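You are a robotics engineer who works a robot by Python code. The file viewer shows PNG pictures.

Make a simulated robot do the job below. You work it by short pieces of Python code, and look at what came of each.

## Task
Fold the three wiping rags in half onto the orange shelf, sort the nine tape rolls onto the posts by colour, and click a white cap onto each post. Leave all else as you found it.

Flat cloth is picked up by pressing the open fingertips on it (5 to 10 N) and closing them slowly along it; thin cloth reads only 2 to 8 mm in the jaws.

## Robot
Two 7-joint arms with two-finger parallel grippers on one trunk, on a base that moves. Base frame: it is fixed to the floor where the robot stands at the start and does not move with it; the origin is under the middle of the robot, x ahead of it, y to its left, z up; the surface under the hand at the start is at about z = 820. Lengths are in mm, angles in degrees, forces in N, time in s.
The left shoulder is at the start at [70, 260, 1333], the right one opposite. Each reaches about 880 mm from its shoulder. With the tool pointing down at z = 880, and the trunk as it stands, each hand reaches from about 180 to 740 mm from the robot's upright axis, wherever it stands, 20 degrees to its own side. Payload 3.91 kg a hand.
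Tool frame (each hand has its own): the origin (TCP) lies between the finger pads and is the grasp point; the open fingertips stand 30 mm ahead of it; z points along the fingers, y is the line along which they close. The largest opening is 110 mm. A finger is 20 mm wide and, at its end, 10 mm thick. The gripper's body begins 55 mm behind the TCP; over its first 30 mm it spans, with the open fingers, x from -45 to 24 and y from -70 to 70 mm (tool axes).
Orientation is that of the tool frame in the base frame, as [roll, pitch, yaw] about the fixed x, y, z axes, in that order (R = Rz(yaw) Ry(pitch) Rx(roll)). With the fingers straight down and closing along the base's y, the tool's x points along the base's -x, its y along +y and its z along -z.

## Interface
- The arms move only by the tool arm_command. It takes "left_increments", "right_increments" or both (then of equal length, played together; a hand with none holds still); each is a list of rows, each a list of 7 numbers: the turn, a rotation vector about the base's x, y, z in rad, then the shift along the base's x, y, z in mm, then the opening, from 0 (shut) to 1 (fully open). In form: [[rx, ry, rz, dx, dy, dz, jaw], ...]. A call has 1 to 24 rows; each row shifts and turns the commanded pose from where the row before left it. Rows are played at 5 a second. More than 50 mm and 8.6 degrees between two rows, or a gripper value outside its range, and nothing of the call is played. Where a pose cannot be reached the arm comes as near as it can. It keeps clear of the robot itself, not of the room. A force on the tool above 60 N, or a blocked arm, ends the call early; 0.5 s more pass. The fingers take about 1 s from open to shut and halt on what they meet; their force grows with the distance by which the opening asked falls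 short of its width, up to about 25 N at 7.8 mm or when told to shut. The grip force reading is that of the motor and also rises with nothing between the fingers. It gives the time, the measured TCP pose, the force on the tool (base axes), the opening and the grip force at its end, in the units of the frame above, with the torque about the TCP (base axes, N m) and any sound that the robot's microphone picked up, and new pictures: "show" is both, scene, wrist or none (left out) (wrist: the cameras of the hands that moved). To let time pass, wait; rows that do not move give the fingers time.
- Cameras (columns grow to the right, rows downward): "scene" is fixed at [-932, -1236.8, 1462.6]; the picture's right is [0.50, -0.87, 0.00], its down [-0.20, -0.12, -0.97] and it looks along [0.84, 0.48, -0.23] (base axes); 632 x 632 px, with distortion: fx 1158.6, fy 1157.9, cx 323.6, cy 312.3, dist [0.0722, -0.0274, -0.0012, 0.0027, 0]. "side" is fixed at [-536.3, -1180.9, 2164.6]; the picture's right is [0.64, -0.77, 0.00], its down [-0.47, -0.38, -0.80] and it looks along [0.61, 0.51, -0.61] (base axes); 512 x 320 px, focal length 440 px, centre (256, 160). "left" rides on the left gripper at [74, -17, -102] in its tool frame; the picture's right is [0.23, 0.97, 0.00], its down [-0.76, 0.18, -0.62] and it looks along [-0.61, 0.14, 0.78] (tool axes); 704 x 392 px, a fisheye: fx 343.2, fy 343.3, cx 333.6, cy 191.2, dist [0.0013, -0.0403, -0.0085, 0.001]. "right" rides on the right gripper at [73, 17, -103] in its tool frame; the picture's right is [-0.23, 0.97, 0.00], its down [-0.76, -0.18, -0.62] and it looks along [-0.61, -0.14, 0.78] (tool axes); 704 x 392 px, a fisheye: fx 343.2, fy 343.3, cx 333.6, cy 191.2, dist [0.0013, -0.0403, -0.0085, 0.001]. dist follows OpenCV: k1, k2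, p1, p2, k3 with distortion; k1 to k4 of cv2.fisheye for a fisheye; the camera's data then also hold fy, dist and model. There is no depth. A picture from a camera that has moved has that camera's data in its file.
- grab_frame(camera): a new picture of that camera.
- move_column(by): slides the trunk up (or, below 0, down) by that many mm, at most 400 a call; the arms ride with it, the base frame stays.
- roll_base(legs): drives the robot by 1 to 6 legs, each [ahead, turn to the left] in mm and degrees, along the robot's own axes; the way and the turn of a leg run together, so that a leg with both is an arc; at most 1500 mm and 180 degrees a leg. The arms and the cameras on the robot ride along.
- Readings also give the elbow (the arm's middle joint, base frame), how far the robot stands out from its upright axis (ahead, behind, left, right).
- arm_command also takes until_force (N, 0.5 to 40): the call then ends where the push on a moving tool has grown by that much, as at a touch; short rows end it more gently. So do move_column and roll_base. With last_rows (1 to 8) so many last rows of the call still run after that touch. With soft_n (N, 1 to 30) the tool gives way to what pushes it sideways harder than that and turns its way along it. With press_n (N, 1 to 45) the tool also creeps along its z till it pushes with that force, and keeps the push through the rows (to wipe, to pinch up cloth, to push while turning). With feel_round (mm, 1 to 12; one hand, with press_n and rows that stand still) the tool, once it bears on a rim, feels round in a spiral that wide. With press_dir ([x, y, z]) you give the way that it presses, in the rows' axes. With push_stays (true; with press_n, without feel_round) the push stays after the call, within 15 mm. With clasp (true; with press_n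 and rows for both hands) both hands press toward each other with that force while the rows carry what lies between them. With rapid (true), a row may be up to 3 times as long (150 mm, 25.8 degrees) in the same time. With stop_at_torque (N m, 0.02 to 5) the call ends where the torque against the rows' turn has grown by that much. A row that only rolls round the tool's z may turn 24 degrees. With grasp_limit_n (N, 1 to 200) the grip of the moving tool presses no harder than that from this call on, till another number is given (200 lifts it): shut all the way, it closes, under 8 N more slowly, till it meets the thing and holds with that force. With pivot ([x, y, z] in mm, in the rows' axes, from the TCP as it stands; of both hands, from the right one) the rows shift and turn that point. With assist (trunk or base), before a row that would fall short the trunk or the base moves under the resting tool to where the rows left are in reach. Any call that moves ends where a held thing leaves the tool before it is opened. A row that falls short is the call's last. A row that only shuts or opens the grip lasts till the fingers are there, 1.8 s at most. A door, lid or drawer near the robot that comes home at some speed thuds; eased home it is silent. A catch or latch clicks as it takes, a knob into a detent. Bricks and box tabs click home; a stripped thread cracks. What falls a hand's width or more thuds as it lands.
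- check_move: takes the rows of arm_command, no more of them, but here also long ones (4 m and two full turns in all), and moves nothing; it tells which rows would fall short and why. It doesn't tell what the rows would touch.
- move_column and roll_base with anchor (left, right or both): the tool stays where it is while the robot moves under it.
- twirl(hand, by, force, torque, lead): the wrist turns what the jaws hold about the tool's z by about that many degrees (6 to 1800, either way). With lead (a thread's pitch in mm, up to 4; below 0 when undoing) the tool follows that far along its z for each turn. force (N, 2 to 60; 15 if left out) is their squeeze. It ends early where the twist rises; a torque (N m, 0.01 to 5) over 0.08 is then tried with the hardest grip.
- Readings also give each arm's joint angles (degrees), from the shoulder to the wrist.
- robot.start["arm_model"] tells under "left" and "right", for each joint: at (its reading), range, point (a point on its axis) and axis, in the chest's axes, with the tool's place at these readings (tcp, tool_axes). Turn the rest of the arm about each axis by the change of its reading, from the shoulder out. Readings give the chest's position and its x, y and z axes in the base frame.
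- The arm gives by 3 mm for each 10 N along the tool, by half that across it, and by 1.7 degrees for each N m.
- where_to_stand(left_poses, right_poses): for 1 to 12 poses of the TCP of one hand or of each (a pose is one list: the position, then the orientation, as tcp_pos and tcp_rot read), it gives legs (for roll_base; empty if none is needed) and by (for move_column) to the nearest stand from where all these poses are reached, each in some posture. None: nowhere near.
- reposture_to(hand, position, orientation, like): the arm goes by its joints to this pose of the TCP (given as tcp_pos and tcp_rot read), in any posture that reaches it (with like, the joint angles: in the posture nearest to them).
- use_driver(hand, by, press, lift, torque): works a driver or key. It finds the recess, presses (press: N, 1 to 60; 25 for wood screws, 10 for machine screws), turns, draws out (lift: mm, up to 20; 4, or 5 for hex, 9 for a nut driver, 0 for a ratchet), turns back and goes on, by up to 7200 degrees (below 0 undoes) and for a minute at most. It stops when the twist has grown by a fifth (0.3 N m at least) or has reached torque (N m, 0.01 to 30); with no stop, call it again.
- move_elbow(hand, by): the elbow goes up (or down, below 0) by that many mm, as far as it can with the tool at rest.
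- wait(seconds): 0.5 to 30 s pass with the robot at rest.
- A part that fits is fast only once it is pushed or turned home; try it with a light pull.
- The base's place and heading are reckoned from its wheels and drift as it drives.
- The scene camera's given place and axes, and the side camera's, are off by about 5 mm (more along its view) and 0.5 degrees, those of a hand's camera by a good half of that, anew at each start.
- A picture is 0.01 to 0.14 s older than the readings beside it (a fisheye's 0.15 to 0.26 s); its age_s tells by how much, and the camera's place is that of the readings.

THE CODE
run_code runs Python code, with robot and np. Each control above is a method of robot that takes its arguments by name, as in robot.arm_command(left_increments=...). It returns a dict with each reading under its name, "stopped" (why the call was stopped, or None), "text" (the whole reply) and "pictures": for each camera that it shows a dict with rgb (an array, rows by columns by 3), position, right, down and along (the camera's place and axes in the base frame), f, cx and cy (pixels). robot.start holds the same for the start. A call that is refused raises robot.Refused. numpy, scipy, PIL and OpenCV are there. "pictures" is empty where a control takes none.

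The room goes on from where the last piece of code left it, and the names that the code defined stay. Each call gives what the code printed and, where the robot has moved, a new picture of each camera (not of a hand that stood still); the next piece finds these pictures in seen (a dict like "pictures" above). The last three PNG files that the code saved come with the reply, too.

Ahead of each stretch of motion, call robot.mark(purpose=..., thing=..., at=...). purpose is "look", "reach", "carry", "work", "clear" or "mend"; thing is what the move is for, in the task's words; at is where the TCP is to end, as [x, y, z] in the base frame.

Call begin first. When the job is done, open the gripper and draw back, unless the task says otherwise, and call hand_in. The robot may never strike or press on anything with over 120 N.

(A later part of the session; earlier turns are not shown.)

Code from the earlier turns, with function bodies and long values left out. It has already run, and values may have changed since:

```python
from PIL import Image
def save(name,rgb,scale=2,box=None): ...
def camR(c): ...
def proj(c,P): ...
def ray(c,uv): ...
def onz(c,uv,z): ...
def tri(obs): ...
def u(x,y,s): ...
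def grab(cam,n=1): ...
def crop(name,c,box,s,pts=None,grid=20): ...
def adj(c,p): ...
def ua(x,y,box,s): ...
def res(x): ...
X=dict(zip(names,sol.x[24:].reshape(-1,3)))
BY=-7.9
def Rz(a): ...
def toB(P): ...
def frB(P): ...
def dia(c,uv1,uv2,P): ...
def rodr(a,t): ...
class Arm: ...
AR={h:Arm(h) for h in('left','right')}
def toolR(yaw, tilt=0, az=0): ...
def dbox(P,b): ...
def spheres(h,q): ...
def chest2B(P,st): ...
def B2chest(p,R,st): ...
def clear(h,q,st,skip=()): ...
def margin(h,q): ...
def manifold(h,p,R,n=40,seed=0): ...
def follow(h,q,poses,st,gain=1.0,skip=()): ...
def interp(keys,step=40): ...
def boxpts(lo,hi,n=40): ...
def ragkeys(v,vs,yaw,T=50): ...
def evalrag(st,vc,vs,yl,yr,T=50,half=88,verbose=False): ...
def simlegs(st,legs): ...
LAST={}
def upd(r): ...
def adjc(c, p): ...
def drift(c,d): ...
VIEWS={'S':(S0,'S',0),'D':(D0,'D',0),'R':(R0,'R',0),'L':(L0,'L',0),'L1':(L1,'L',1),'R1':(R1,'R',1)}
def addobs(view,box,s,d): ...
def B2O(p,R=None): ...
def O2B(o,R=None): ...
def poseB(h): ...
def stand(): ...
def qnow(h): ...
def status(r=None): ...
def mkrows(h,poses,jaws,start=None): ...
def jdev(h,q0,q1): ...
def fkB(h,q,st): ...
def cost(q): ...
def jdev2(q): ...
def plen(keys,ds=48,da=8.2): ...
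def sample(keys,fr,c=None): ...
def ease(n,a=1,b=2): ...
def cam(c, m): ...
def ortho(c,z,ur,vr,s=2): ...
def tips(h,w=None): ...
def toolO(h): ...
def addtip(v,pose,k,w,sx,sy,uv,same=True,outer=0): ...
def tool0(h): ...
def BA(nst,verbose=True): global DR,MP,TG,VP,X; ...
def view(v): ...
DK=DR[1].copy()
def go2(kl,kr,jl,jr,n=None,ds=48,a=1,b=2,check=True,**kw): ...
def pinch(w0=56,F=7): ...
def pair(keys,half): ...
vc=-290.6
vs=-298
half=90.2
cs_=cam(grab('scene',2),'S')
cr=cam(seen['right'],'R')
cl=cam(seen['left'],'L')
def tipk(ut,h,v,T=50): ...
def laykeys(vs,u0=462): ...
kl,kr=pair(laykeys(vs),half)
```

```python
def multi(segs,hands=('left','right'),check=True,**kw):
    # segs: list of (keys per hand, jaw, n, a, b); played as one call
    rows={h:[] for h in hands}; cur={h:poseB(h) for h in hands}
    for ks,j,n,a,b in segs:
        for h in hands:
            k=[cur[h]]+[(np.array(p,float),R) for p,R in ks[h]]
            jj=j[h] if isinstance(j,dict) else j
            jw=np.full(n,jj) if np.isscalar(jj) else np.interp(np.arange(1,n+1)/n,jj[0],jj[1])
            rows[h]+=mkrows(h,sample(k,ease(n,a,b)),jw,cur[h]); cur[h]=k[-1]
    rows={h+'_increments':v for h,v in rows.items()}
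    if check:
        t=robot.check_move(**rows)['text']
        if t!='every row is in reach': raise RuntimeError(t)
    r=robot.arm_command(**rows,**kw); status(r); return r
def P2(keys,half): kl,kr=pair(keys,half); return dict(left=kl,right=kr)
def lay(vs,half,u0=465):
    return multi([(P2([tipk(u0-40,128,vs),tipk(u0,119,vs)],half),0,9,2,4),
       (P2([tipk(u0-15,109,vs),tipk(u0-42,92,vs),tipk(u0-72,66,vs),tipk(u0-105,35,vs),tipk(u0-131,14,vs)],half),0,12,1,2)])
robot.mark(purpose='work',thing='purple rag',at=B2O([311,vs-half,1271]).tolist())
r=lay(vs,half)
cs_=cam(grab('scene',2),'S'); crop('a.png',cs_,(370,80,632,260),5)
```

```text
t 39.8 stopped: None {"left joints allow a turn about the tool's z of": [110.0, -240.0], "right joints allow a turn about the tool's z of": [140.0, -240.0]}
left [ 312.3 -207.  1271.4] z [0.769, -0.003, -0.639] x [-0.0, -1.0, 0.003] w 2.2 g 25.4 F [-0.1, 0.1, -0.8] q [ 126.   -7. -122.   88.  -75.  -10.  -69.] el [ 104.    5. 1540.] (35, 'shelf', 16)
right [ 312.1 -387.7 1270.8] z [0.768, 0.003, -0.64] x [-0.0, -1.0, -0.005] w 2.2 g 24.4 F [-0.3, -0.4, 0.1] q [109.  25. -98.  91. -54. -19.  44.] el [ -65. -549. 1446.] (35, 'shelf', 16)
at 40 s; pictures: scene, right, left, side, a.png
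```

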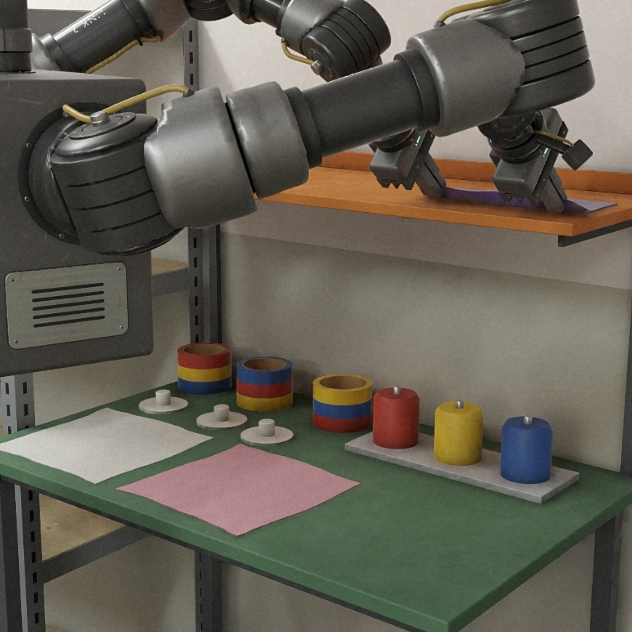

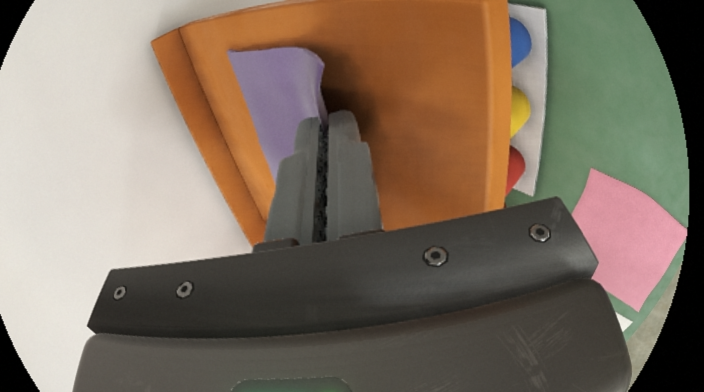

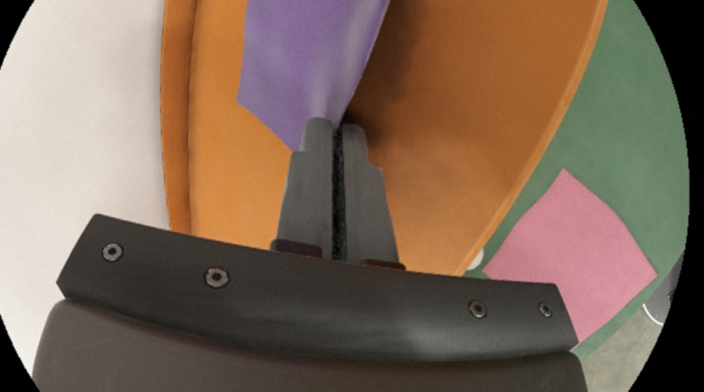

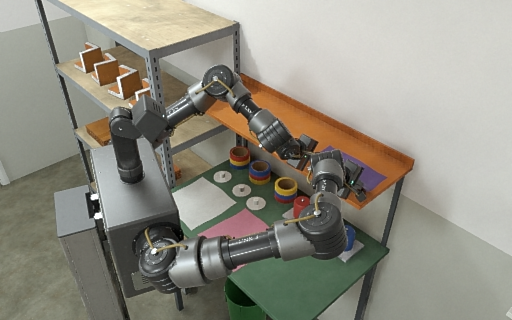

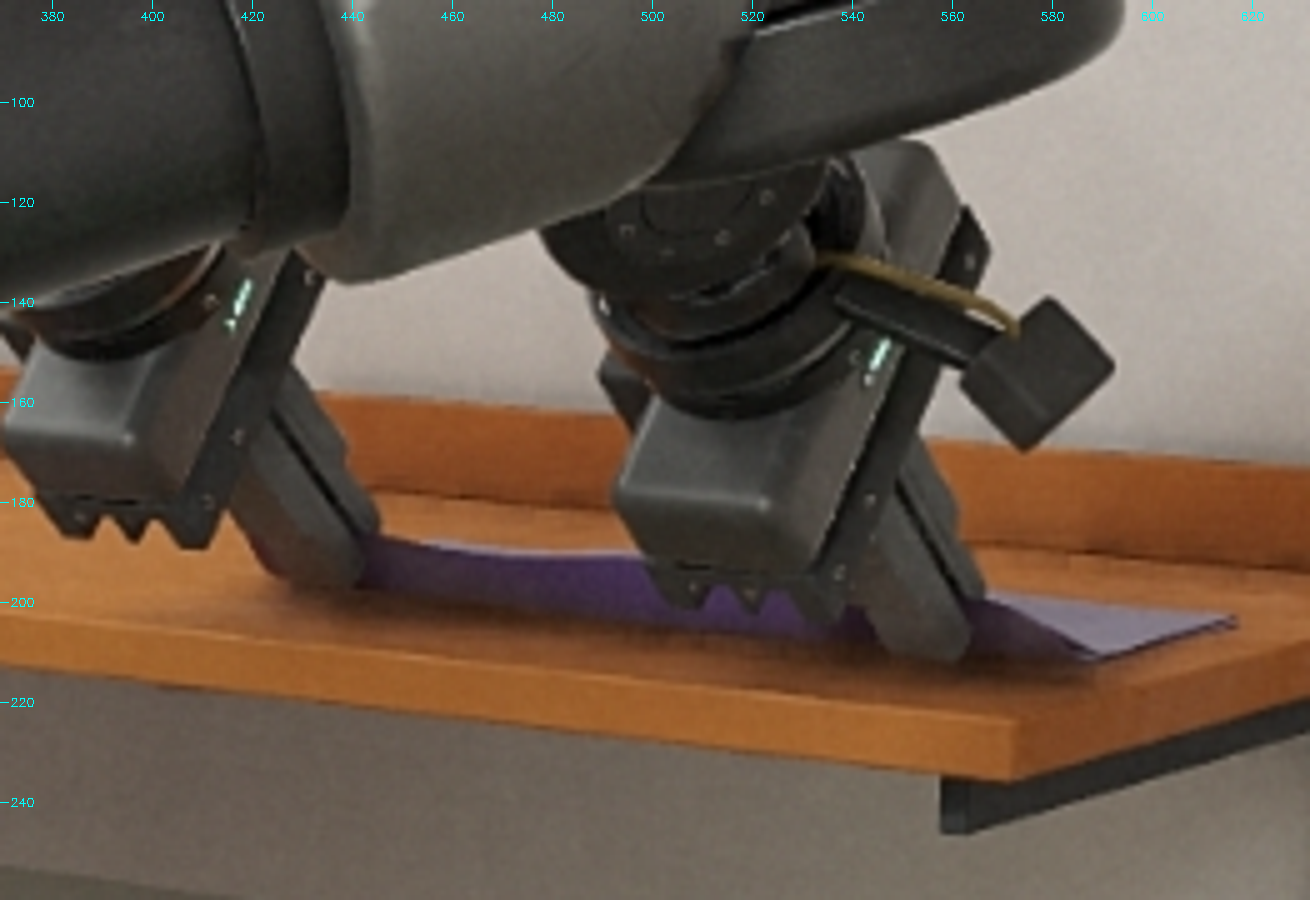

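```python
def release(vs,half,uend=334,vback=None):
    vback=vs if vback is None else vback
    return multi([(P2([tipk(uend+2,19,vs)],half),20,3,0,2),
       (P2([tipk(uend-35,36,vs),([215,(vs*3+vback)/4,1315],48),([150,vback,1290],32)],half),([0,0.45,1],[20,20,56]),9,2,2)])
robot.mark(purpose='clear',thing='purple rag',at=B2O([150,-280-half,1290]).tolist())
r=release(vs,half,vback=-280)
cl,cr=cam(grab('left',2),'L'),cam(grab('right',2),'R'); cs_=cam(grab('scene',2),'S'); cd=cam(grab('side',2),'D')
crop('a.png',cs_,(400,150,632,250),6)
Image.fromarray(np.hstack([ortho(c,1241,(250,560),(-460,-140),1.5) for c in (cl,cr,cd)])).save('b.png')
```

```text
t 42.8 stopped: None {"left joints allow a turn about the tool's z of": [120.0, -220.0], "right joints allow a turn about the tool's z of": [100.0, -240.0]}
left [ 149.7 -189.6 1290.2] z [0.528, 0.001, -0.849] x [-0.0, -1.0, -0.002] w 56.3 g 0.1 F [-0.1, 0.0, -0.1] q [ 142.   -8. -114.  108.  -67.   17.  -50.] el [  34.   25. 1621.] (91, 'chest')
right [ 150.2 -370.3 1290.6] z [0.524, -0.002, -0.852] x [-0.0, -1.0, 0.002] w 56.3 g 0.1 F [-0.7, -0.6, 0.2] q [ 125.   30. -100.  116.  -71.    1.   68.] el [-125. -561. 1525.] (157, 'shelf', 14)
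at 43 s; pictures: scene, right, left, side, a.png, b.png
```

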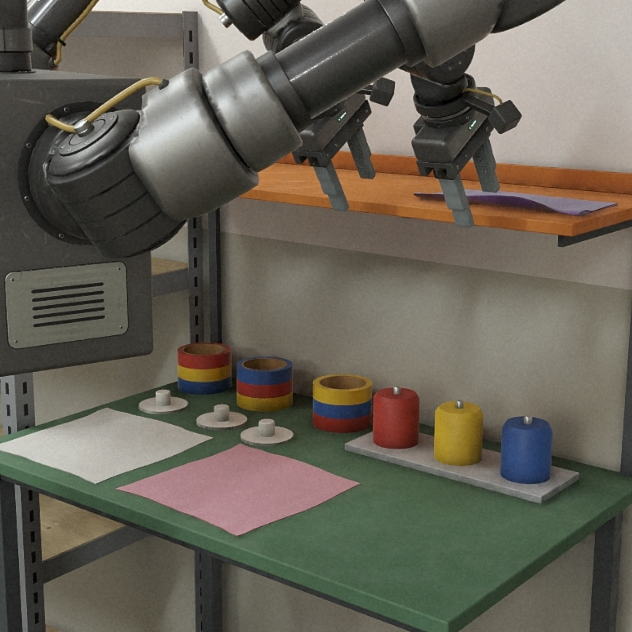

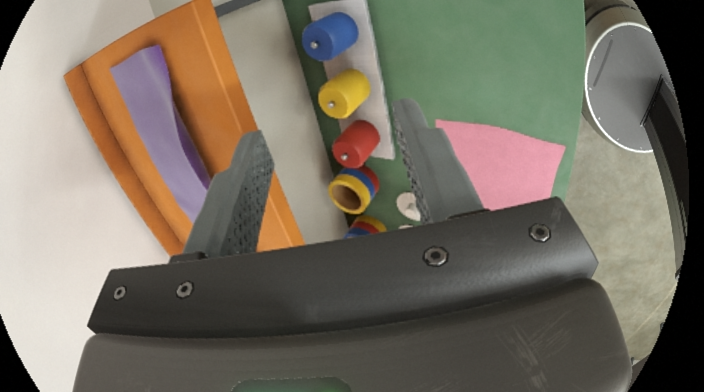

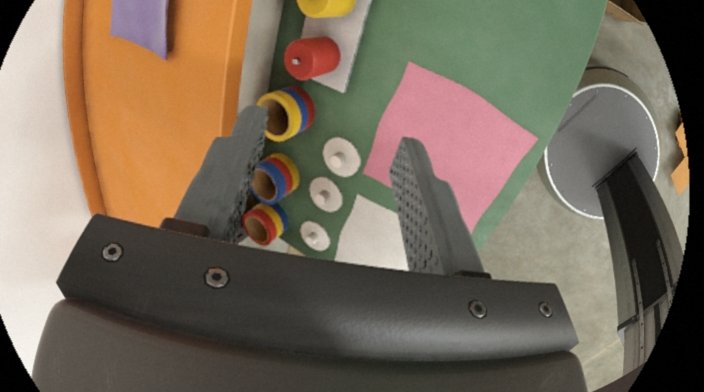

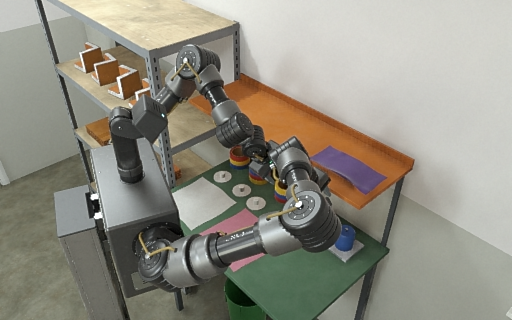

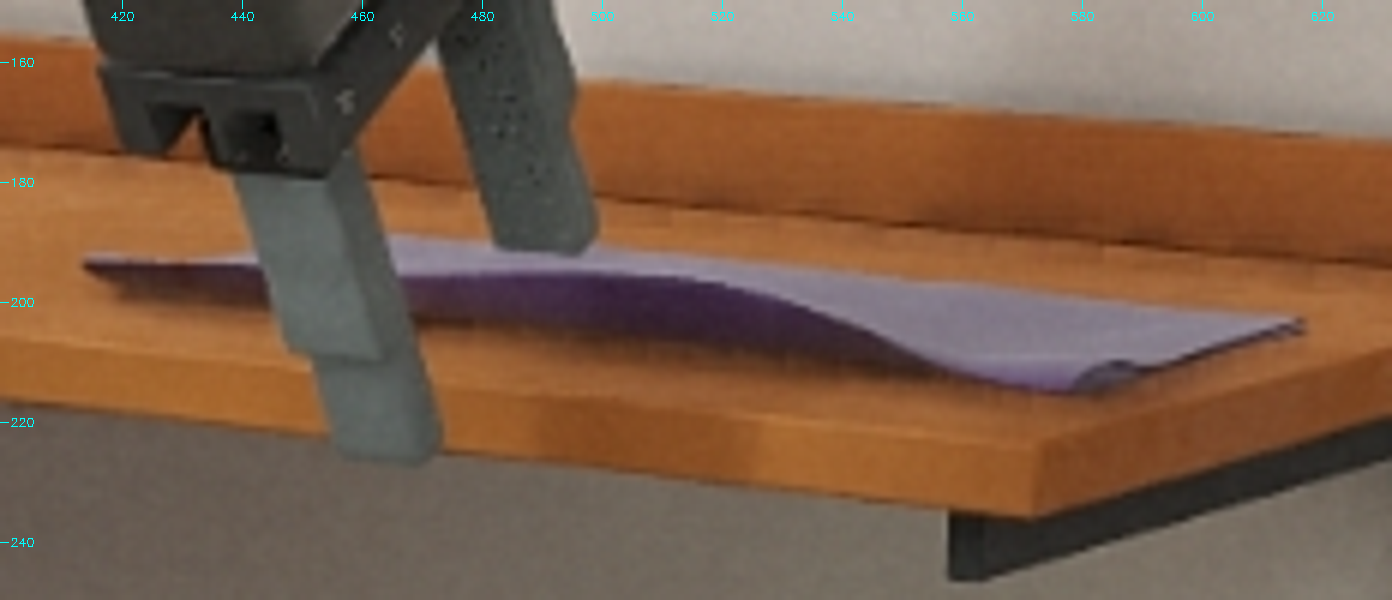

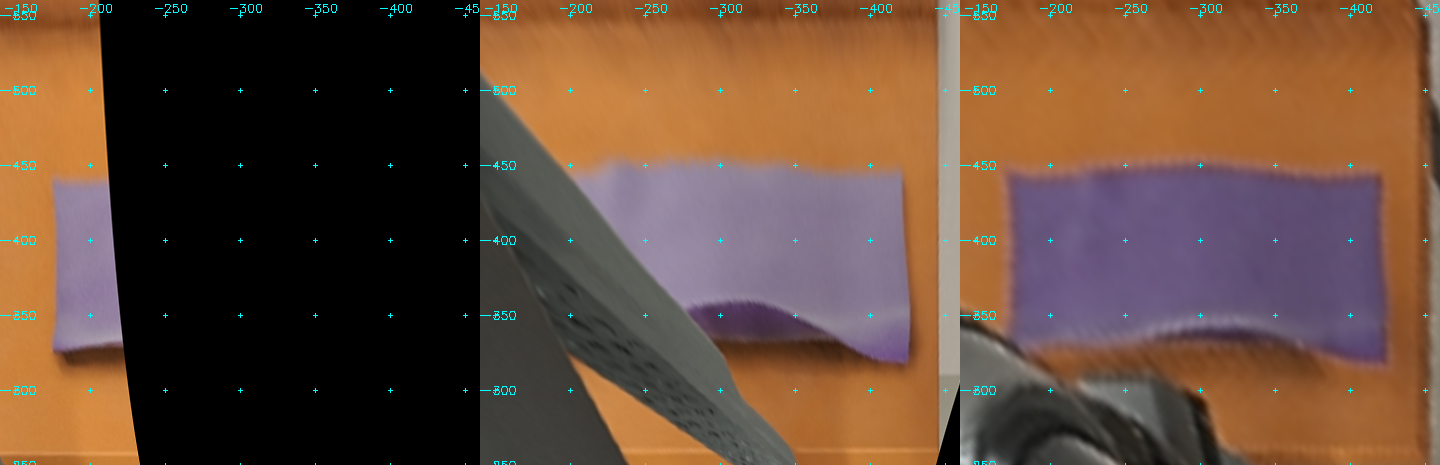

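```python
def cornerk(uc,h,v,T=32,w=56):
    R=toolR(-90,T); off=R@[0,w/2+10,30]
    return (np.array([uc,v,1237.5+h])-off,R)
print(toolR(-90,32)[:,1],cornerk(340,6,-305)[0])
robot.mark(purpose='work',thing='purple rag',at=B2O(cornerk(320,6,-305)[0]).tolist())
r=multi([(dict(right=[cornerk(300,48,-312),cornerk(352,34,-305),cornerk(350,14,-305)]),56,9,1,3),
 (dict(right=[cornerk(338,6.5,-305),cornerk(322,5,-305)]),56,4,0,1),
 (dict(right=[cornerk(314,22,-305),cornerk(240,40,-340),(np.array([150,-370,1290]),toolR(-90,32))]),56,8,2,2)],hands=('right',))
cr=cam(grab('right',2),'R'); cs_=cam(grab('scene',2),'S'); cd=cam(grab('side',2),'D')
crop('a.png',cs_,(400,150,632,250),6)
Image.fromarray(np.hstack([ortho(c,1241,(250,560),(-460,-140),1.5) for c in (cr,cd)])).save('b.png')
```

```text
[-0.8 -0.  -0.5] [ 356.3 -305.  1289.1]
t 47.4 stopped: None {"right joints allow a turn about the tool's z of": [100.0, -240.0]}
left [ 149.9 -189.8 1290.1] z [0.528, -0.0, -0.849] x [-0.0, -1.0, 0.0] w 56.3 g 0.1 F [0.1, 0.0, -0.4] q [ 142.   -8. -114.  108.  -67.   17.  -51.] el [  34.   25. 1620.] (91, 'chest')
right [ 149.3 -369.2 1290.3] z [0.536, -0.003, -0.844] x [-0.0, -1.0, 0.003] w 56.3 g 0.0 F [-0.1, -0.3, -0.1] q [124.  30. -99. 116. -72.  -0.  69.] el [-124. -563. 1520.] (157, 'shelf', 14)
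at 47 s; pictures: scene, side, a.png, b.png
```

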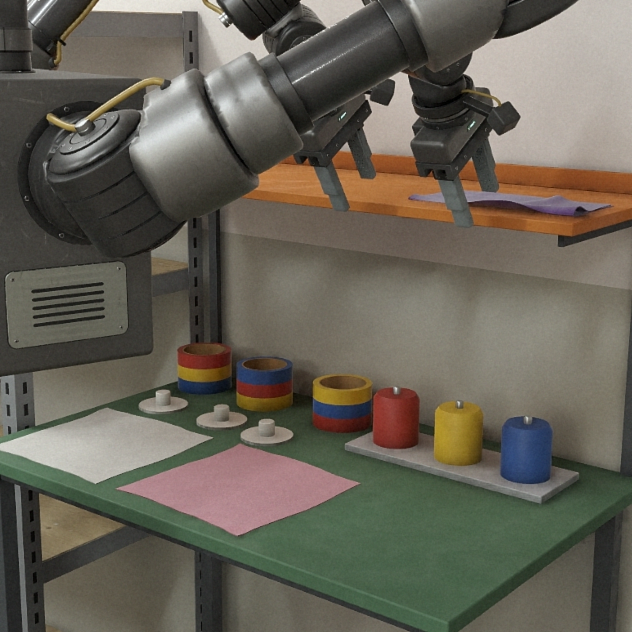

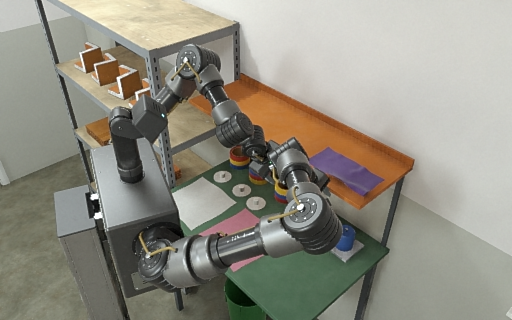

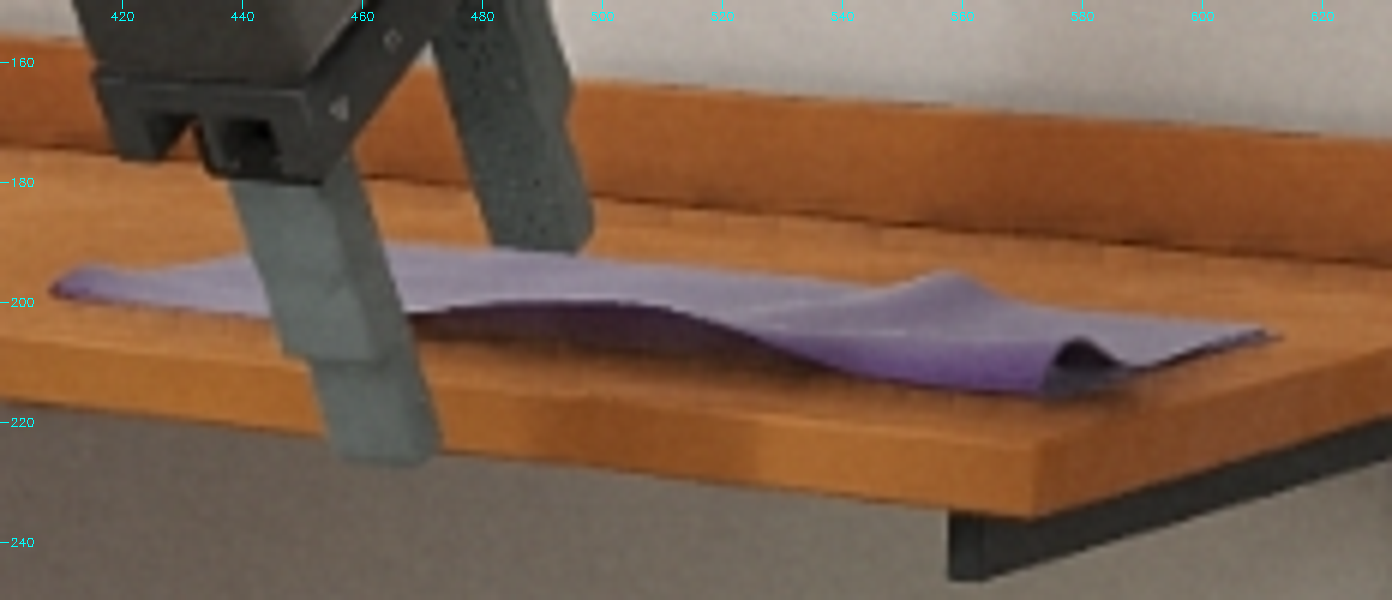

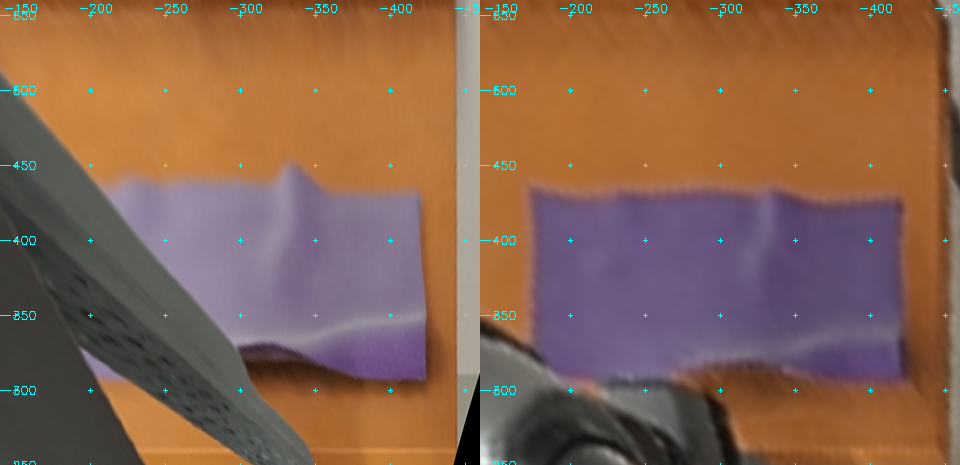

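```python
st=stand(); print([min(clear(h,qnow(h),s) for s in simlegs(st,[[0,22]])) for h in AR])
robot.mark(purpose='reach',thing='pink rag',at=B2O([149,-87,851]).tolist())
status(robot.roll_base(legs=[[0,22]])); print(stand())
pR=toolR(-92.9)
r=go2([([160,70,1180],toolR(-80,20)),([158,95,945],pR)],[([165,-105,1180],toolR(-80,20)),([149,-87,945],pR)],56,56,ds=44,a=2,b=3)
```

```text
[(91, 'chest'), (110, 'shelf', 15)]
t 49.5 stopped: None {}
left [ 171.3    0.2 1289.8] z [0.489, 0.201, -0.849] x [0.381, -0.925, 0.0] w 56.3 g 0.0 F [0.1, 0.2, -0.6] q [ 142.   -8. -114.  108.  -67.   16.  -51.] el [ -18.  153. 1620.] (91, 'chest')
right [ 239.1 -166.1 1289.9] z [0.495, 0.202, -0.845] x [0.382, -0.924, 0.003] w 56.3 g 0.0 F [0.0, -0.2, 0.2] q [124.  30. -99. 116. -72.  -0.  69.] el [  60. -451. 1520.] (109, 'shelf', 15)
(np.float64(-315.97535249923), np.float64(-41.02126616342865), np.float64(2.674667753980839), np.float64(1334.5999999999997))
t 52.3 stopped: None {"left joints allow a turn about the tool's z of": [80.0, -280.0], "right joints allow a turn about the tool's z of": [80.0, -280.0]}
left [157.6  93.9 945. ] z [0.002, -0.0, -1.0] x [-0.055, -0.999, 0.0] w 56.3 g 0.1 F [-0.1, 0.1, 0.2] q [  94.   11. -124.  100.  -56.   -2.  -98.] el [ 116.  285. 1342.] (43, 'shelf', 10)
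right [148.2 -88.1 944.8] z [-0.0, 0.0, -1.0] x [-0.049, -0.999, 0.0] w 56.3 g 0.0 F [0.4, 0.0, 0.5] q [  91.    6. -119.   99.  -62.   -4.   98.] el [ 145. -293. 1325.] (49, 'shelf', 10)
at 52 s; pictures: scene, right, left, side
```

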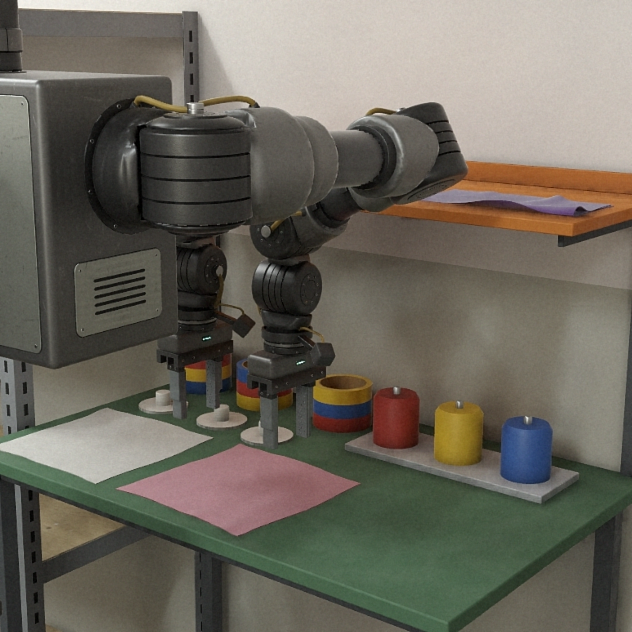

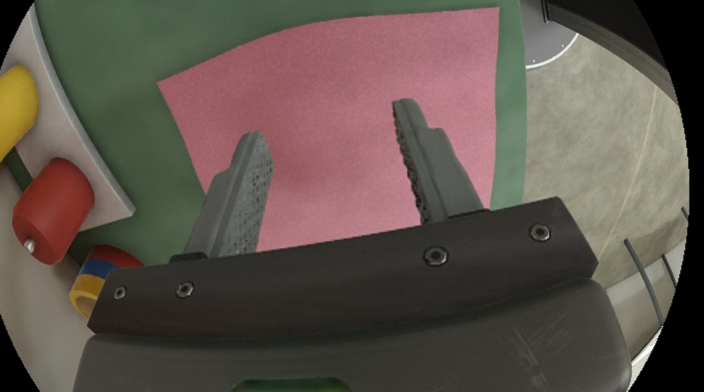

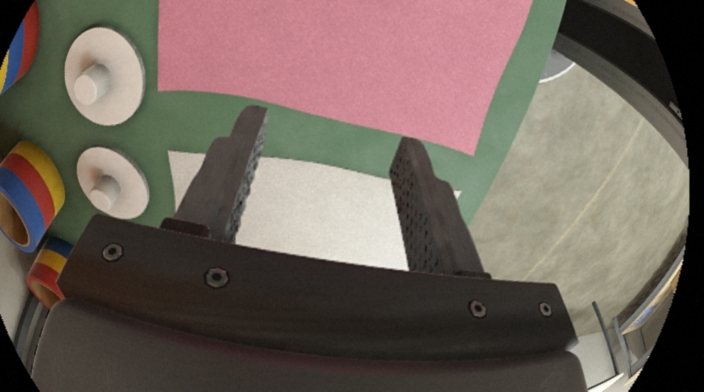

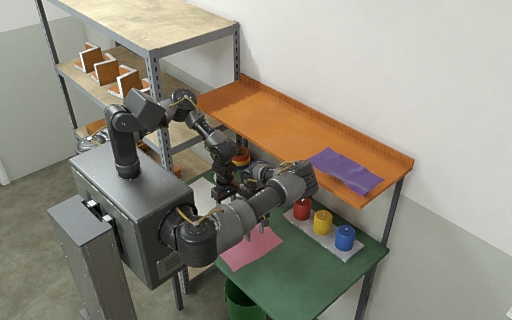

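```python
L3=grab('left',2); R3=grab('right',2); cl,cr=cam(L3,'L'),cam(R3,'R')
print(onz(cl,[(158,90),(475,156),(167.5,151)],821.3)); print(onz(cr,[(158,83),(499,7)],821.3))
XB=toB(np.array(list(X.values())))
crop('a.png',cl,(0,0,520,260),3,XB); crop('b.png',cr,(0,0,520,330),3,XB)
```

```text
[[284.7 122.8 821.3]
 [ 32.6 137.  821.3]
 [280.6 177.2 821.3]]
[[ 274.  -121.2  821.3]
 [  23.3 -108.9  821.3]]
at 52 s; pictures: a.png, b.png
```

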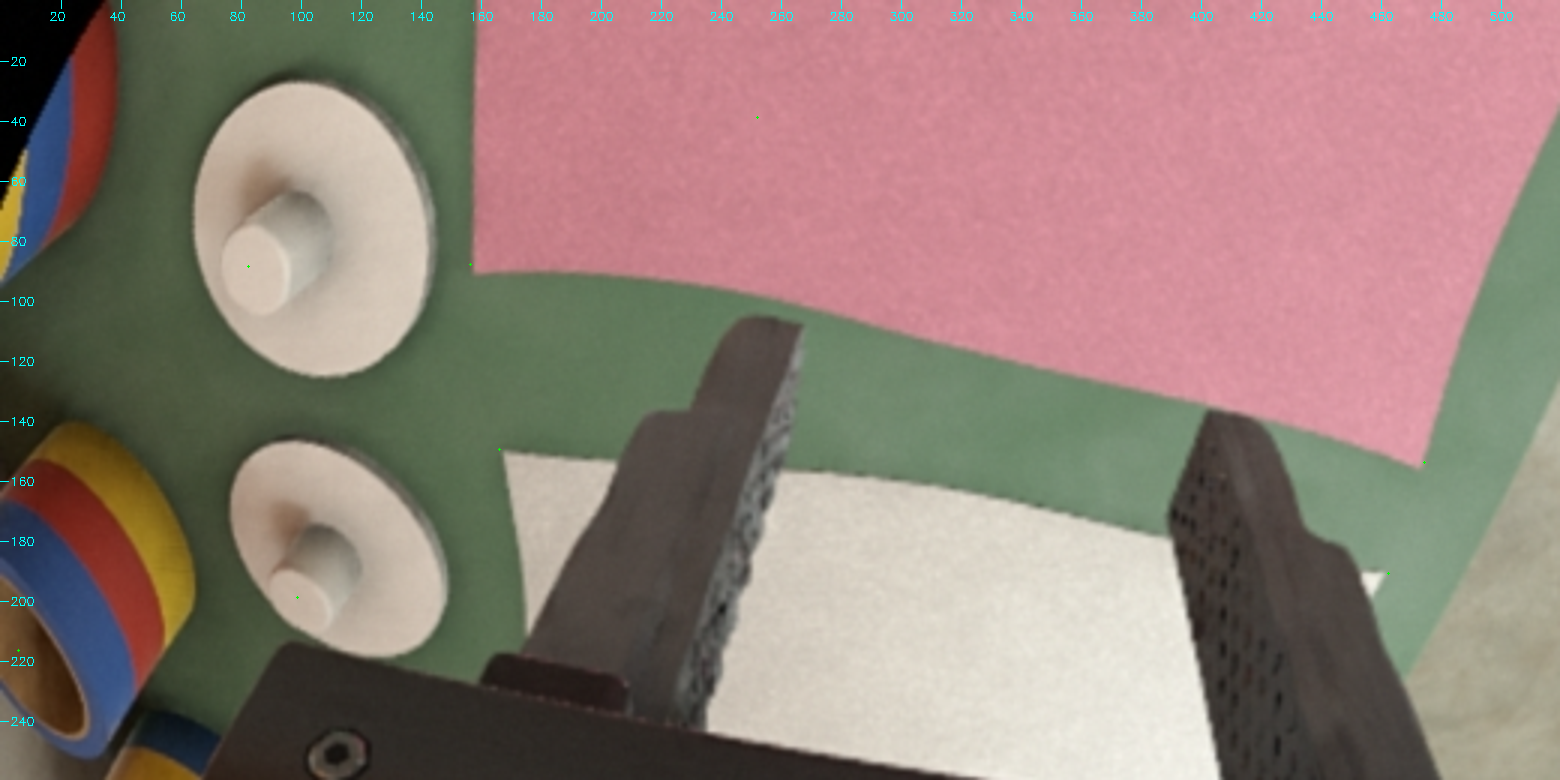

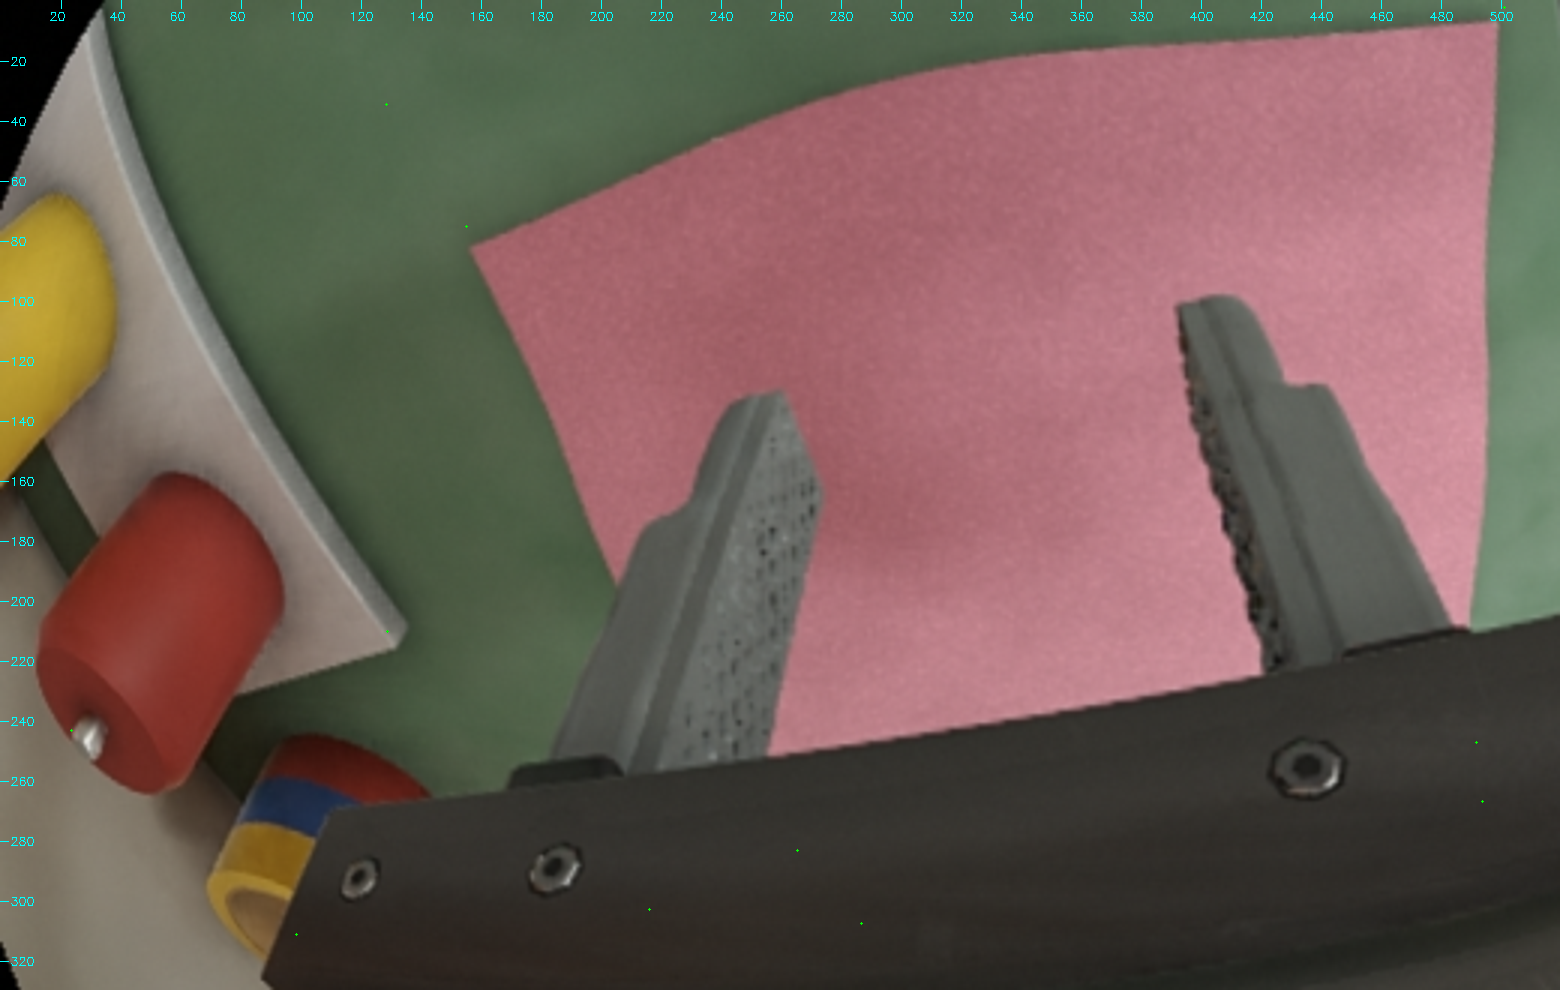

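```python
VIEWS.update(L3=(L3,'L',2),R3=(R3,'R',2))
addobs('L3',(0,0),3,dict(pi_fl=(473,273),pi_nl=(1421,468),wh_fr=(502,451),wh_nr=(1386,572),cap1=(256,269),cap2=(301,598)))
addobs('R3',(0,0),3,dict(pi_fr=(470,247),pi_nr=(1498,22),base_nl=(394,648),redpin=(85,741)))
def pinch(w0=56,F=7):
    rows=[[0,0,0,0,0,0,w0/110]]*3+[[0,0,0,0,0,0,w/110] for w in (49,42,35,28,21,15,0,0)]
    r=robot.arm_command(left_increments=rows,right_increments=rows,press_n=F); status(r); return r
pR=toolR(-92.3)
robot.mark(purpose='reach',thing='pink rag',at=B2O([149.9,-83,851]).tolist())
go2([([157.3,97,854.5],pR)],[([149.9,-83,854.5],pR)],56,56)
robot.mark(purpose='work',thing='pink rag',at=B2O([149.9,-83,851]).tolist())
r=pinch()
```

```text
t 53.6 stopped: None {"left joints allow a turn about the tool's z of": [70.0, -290.0], "right joints allow a turn about the tool's z of": [90.0, -270.0]}
left [157.2  96.7 855. ] z [-0.002, 0.004, -1.0] x [-0.035, -0.999, -0.003] w 56.3 g 0.0 F [-0.1, -0.2, 0.2] q [  82.   10. -125.   88.  -54.   -7. -106.] el [ 110.  277. 1263.] (77, 'shelf', 10)
right [150.6 -83.2 854.8] z [-0.004, -0.002, -1.0] x [-0.041, -0.999, 0.002] w 56.3 g 0.1 F [-0.2, -0.2, 0.9] q [  80.    3. -123.   86.  -56.   -7.   89.] el [ 137. -274. 1255.] (57, 'shelf', 5)
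t 61.1 stopped: None {'left_mean force': [-2.76, 0.18, 6.59], 'right_mean force': [-0.29, 0.27, 6.54], "left joints allow a turn about the tool's z of": [70.0, -290.0], "right joints allow a turn about the tool's z of": [100.0, -270.0]}
left [155.   96.6 851.2] z [-0.002, 0.004, -1.0] x [-0.041, -0.999, -0.003] w 7.3 g 4.2 F [-3.3, 0.0, 6.5] q [  81.   10. -125.   88.  -54.   -8. -106.] el [ 109.  276. 1259.] (82, 'shelf', 10)
right [149.4 -82.4 852. ] z [0.003, -0.0, -1.0] x [-0.039, -0.999, 0.0] w 6.7 g 3.6 F [-1.0, 0.3, 10.1] q [  80.    3. -123.   86.  -56.   -8.   89.] el [ 136. -274. 1252.] (59, 'shelf', 5)
at 61 s; pictures: scene, right, left, side
```

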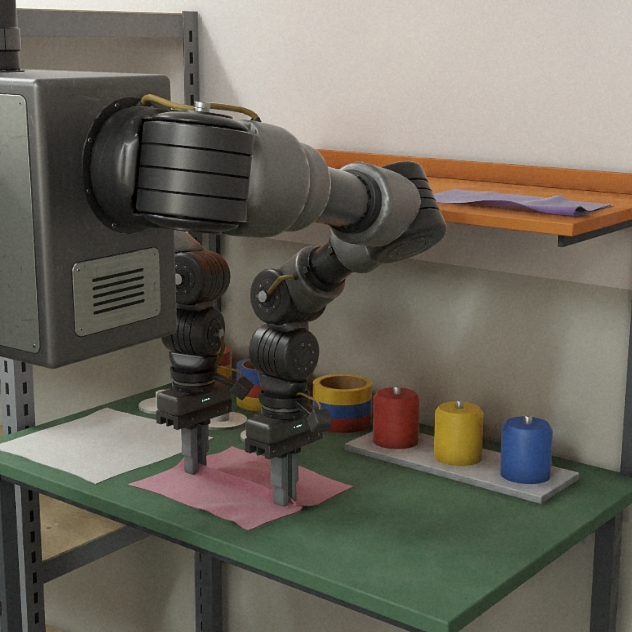

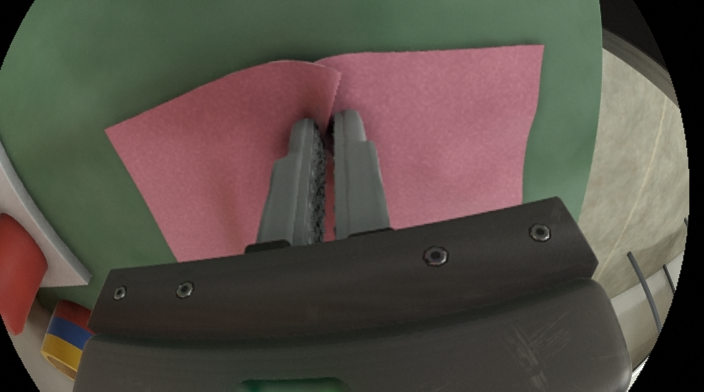

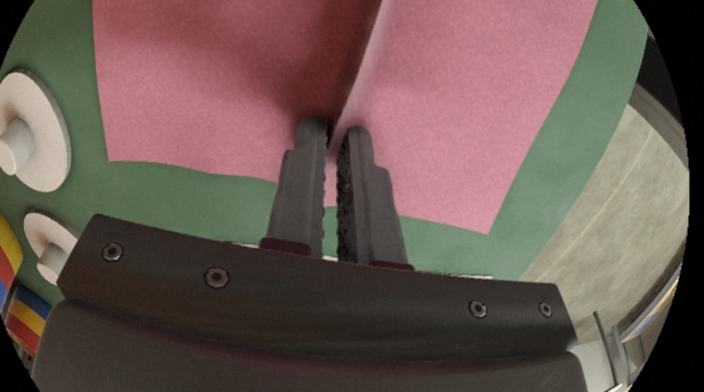

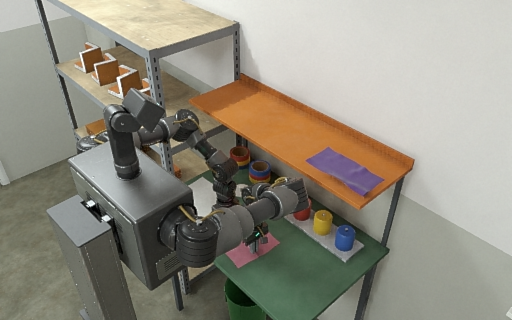

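```python
rows=[[0,0,0,0,0,2,0],[0,0,0,0,0,0,0],[0,0,0,0,0,0,0]]
status(robot.arm_command(left_increments=rows,right_increments=rows))
cl,cr=cam(grab('left',2),'L'),cam(grab('right',2),'R'); cs_=cam(grab('scene',2),'S')
Image.fromarray(np.hstack([ortho(cl,821.5,(0,320),(-150,170)),ortho(cr,821.5,(0,320),(-150,170))])).save('a.png')
crop('b.png',cs_,(120,420,380,540),5)
```

```text
t 62.6 stopped: None {'left_mean force': [-0.94, -0.09, 1.24], 'right_mean force': [-0.91, 0.4, 4.9], "left joints allow a turn about the tool's z of": [70.0, -290.0], "right joints allow a turn about the tool's z of": [100.0, -270.0]}
left [156.6  96.6 851.4] z [0.0, 0.003, -1.0] x [-0.041, -0.999, -0.003] w 2.2 g 22.8 F [-0.6, -0.4, 1.7] q [  81.   10. -125.   88.  -54.   -7. -106.] el [ 109.  276. 1260.] (80, 'shelf', 10)
right [149.7 -82.5 852.1] z [0.002, -0.0, -1.0] x [-0.039, -0.999, 0.0] w 6.4 g 2.7 F [-0.9, 0.4, 4.7] q [  80.    3. -123.   86.  -56.   -8.   89.] el [ 136. -274. 1252.] (58, 'shelf', 5)
at 63 s; pictures: scene, left, side, a.png, b.png
```

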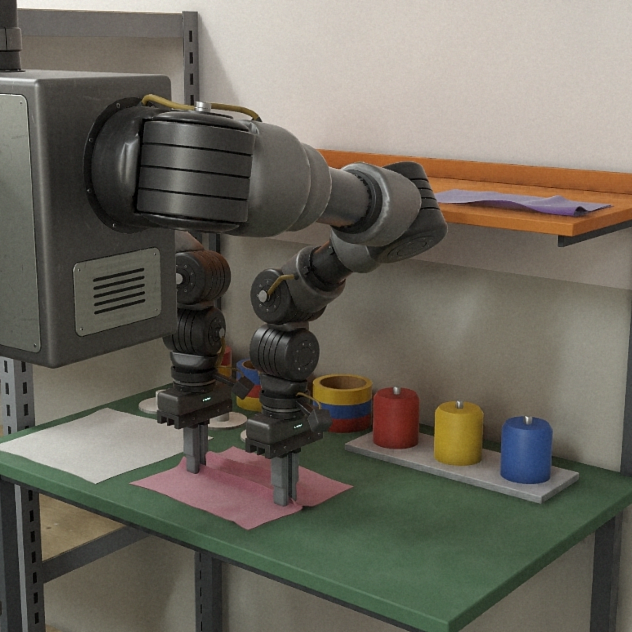

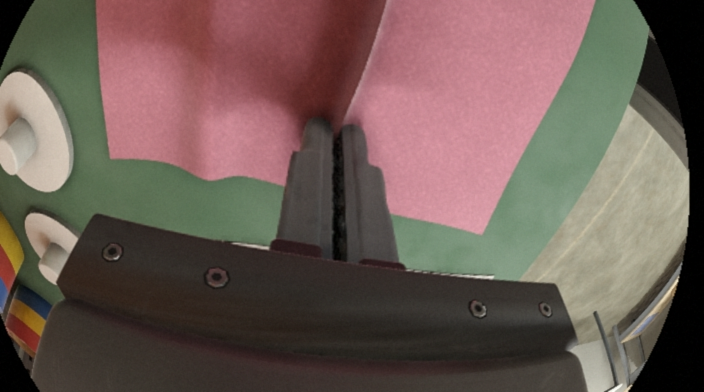

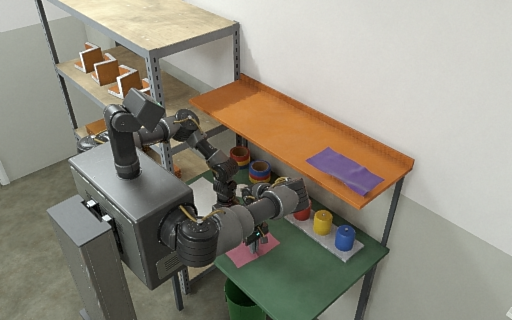

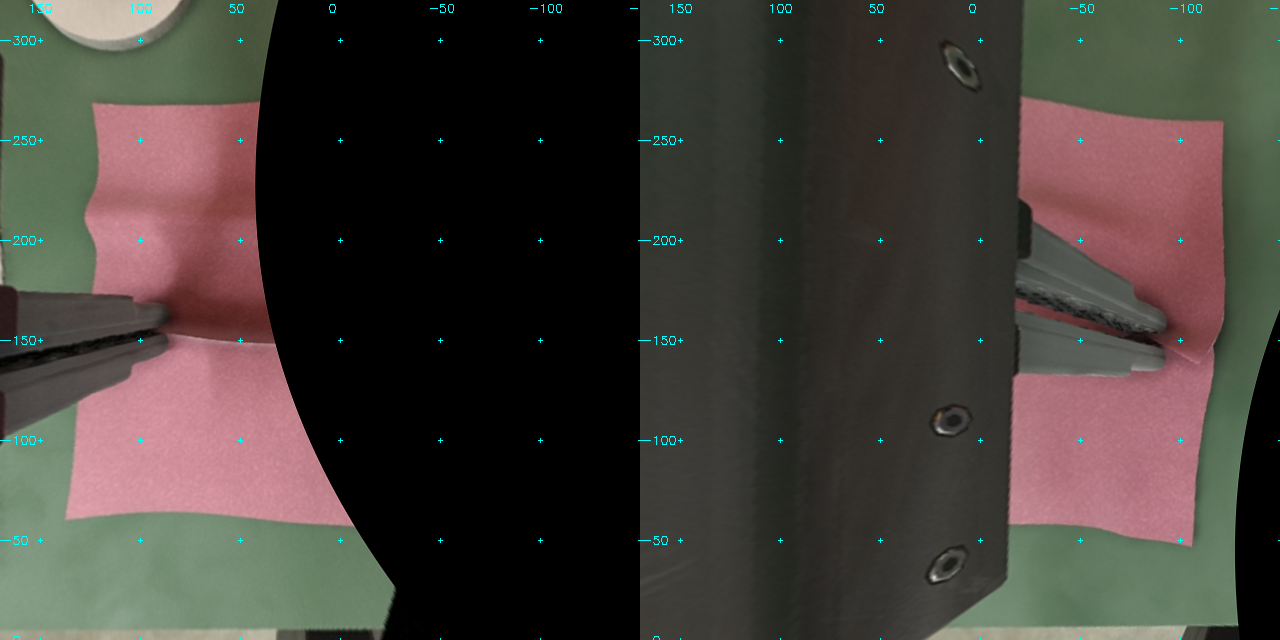

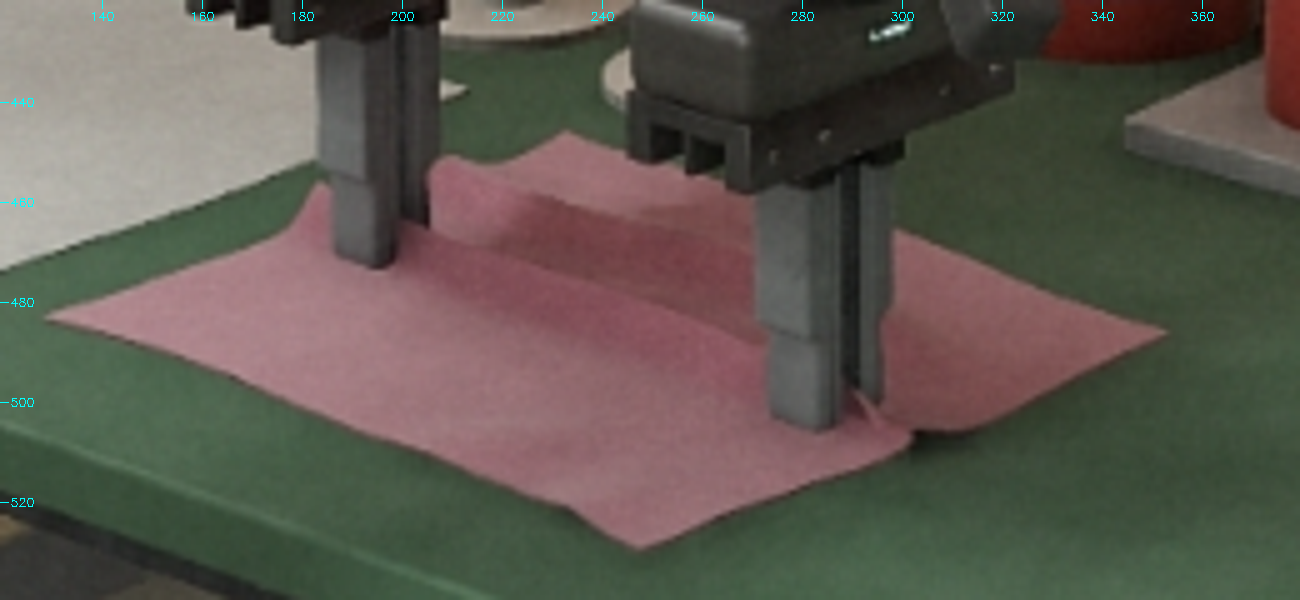

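```python
robot.mark(purpose='mend',thing='pink rag',at=LAST['left_tcp_pos'])
Q=Rz(BY-DK[2]); eu=Q@Rz(-2.3)@np.array([1,0,0.])
def row(du=0,dz=0,w=0): d=eu*du; return [0,0,0,float(d[0]),float(d[1]),float(dz),w/110]
status(robot.arm_command(left_increments=[row(0,4,10),row(6,0,20),row(7,0,27),row(0,-2,27)],right_increments=[row(0,2,0)]+[row()]*3))
status(robot.arm_command(left_increments=[row(0,0,27)]*3+[row(-3,0,21),row(-3,0,15),row(-3,0,9),row(-1.5,0,0)],press_n=6))
cl=cam(grab('left',2),'L'); cs_=cam(grab('scene',2),'S')
Image.fromarray(ortho(cl,821.5,(0,320),(-150,170))).save('a.png')
crop('b.png',cs_,(120,420,380,540),5)
```

```text
t 63.7 stopped: None {"left joints allow a turn about the tool's z of": [70.0, -290.0], "right joints allow a turn about the tool's z of": [100.0, -270.0]}
left [170.7  96.6 852.4] z [-0.002, 0.004, -1.0] x [-0.041, -0.999, -0.003] w 26.9 g 0.0 F [0.0, 0.0, 1.4] q [  81.    9. -125.   85.  -54.   -5. -108.] el [ 111.  272. 1261.] (71, 'shelf', 10)
right [150.2 -82.8 852.3] z [0.002, -0.0, -1.0] x [-0.039, -0.999, 0.0] w 2.2 g 24.3 F [0.3, -0.2, 1.0] q [  80.    3. -123.   86.  -56.   -8.   89.] el [ 136. -274. 1253.] (57, 'shelf', 5)
t 65.4 stopped: None {"left joints allow a turn about the tool's z of": [70.0, -290.0]}
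left [161.8  95.5 853.2] z [0.007, -0.002, -1.0] x [-0.042, -0.999, 0.002] w 5.9 g 11.3 F [4.1, -1.6, 6.5] q [  81.   10. -125.   88.  -53.   -8. -107.] el [ 110.  277. 1261.] (76, 'shelf', 10)
right [150.1 -83.1 852.2] z [0.002, 0.002, -1.0] x [-0.039, -0.999, -0.002] w 2.2 g 24.7 F [-0.5, 0.2, 1.8] q [  80.    3. -123.   86.  -56.   -8.   89.] el [ 136. -275. 1253.] (57, 'shelf', 5)
at 66 s; pictures: scene, right, left, side, a.png, b.png
```

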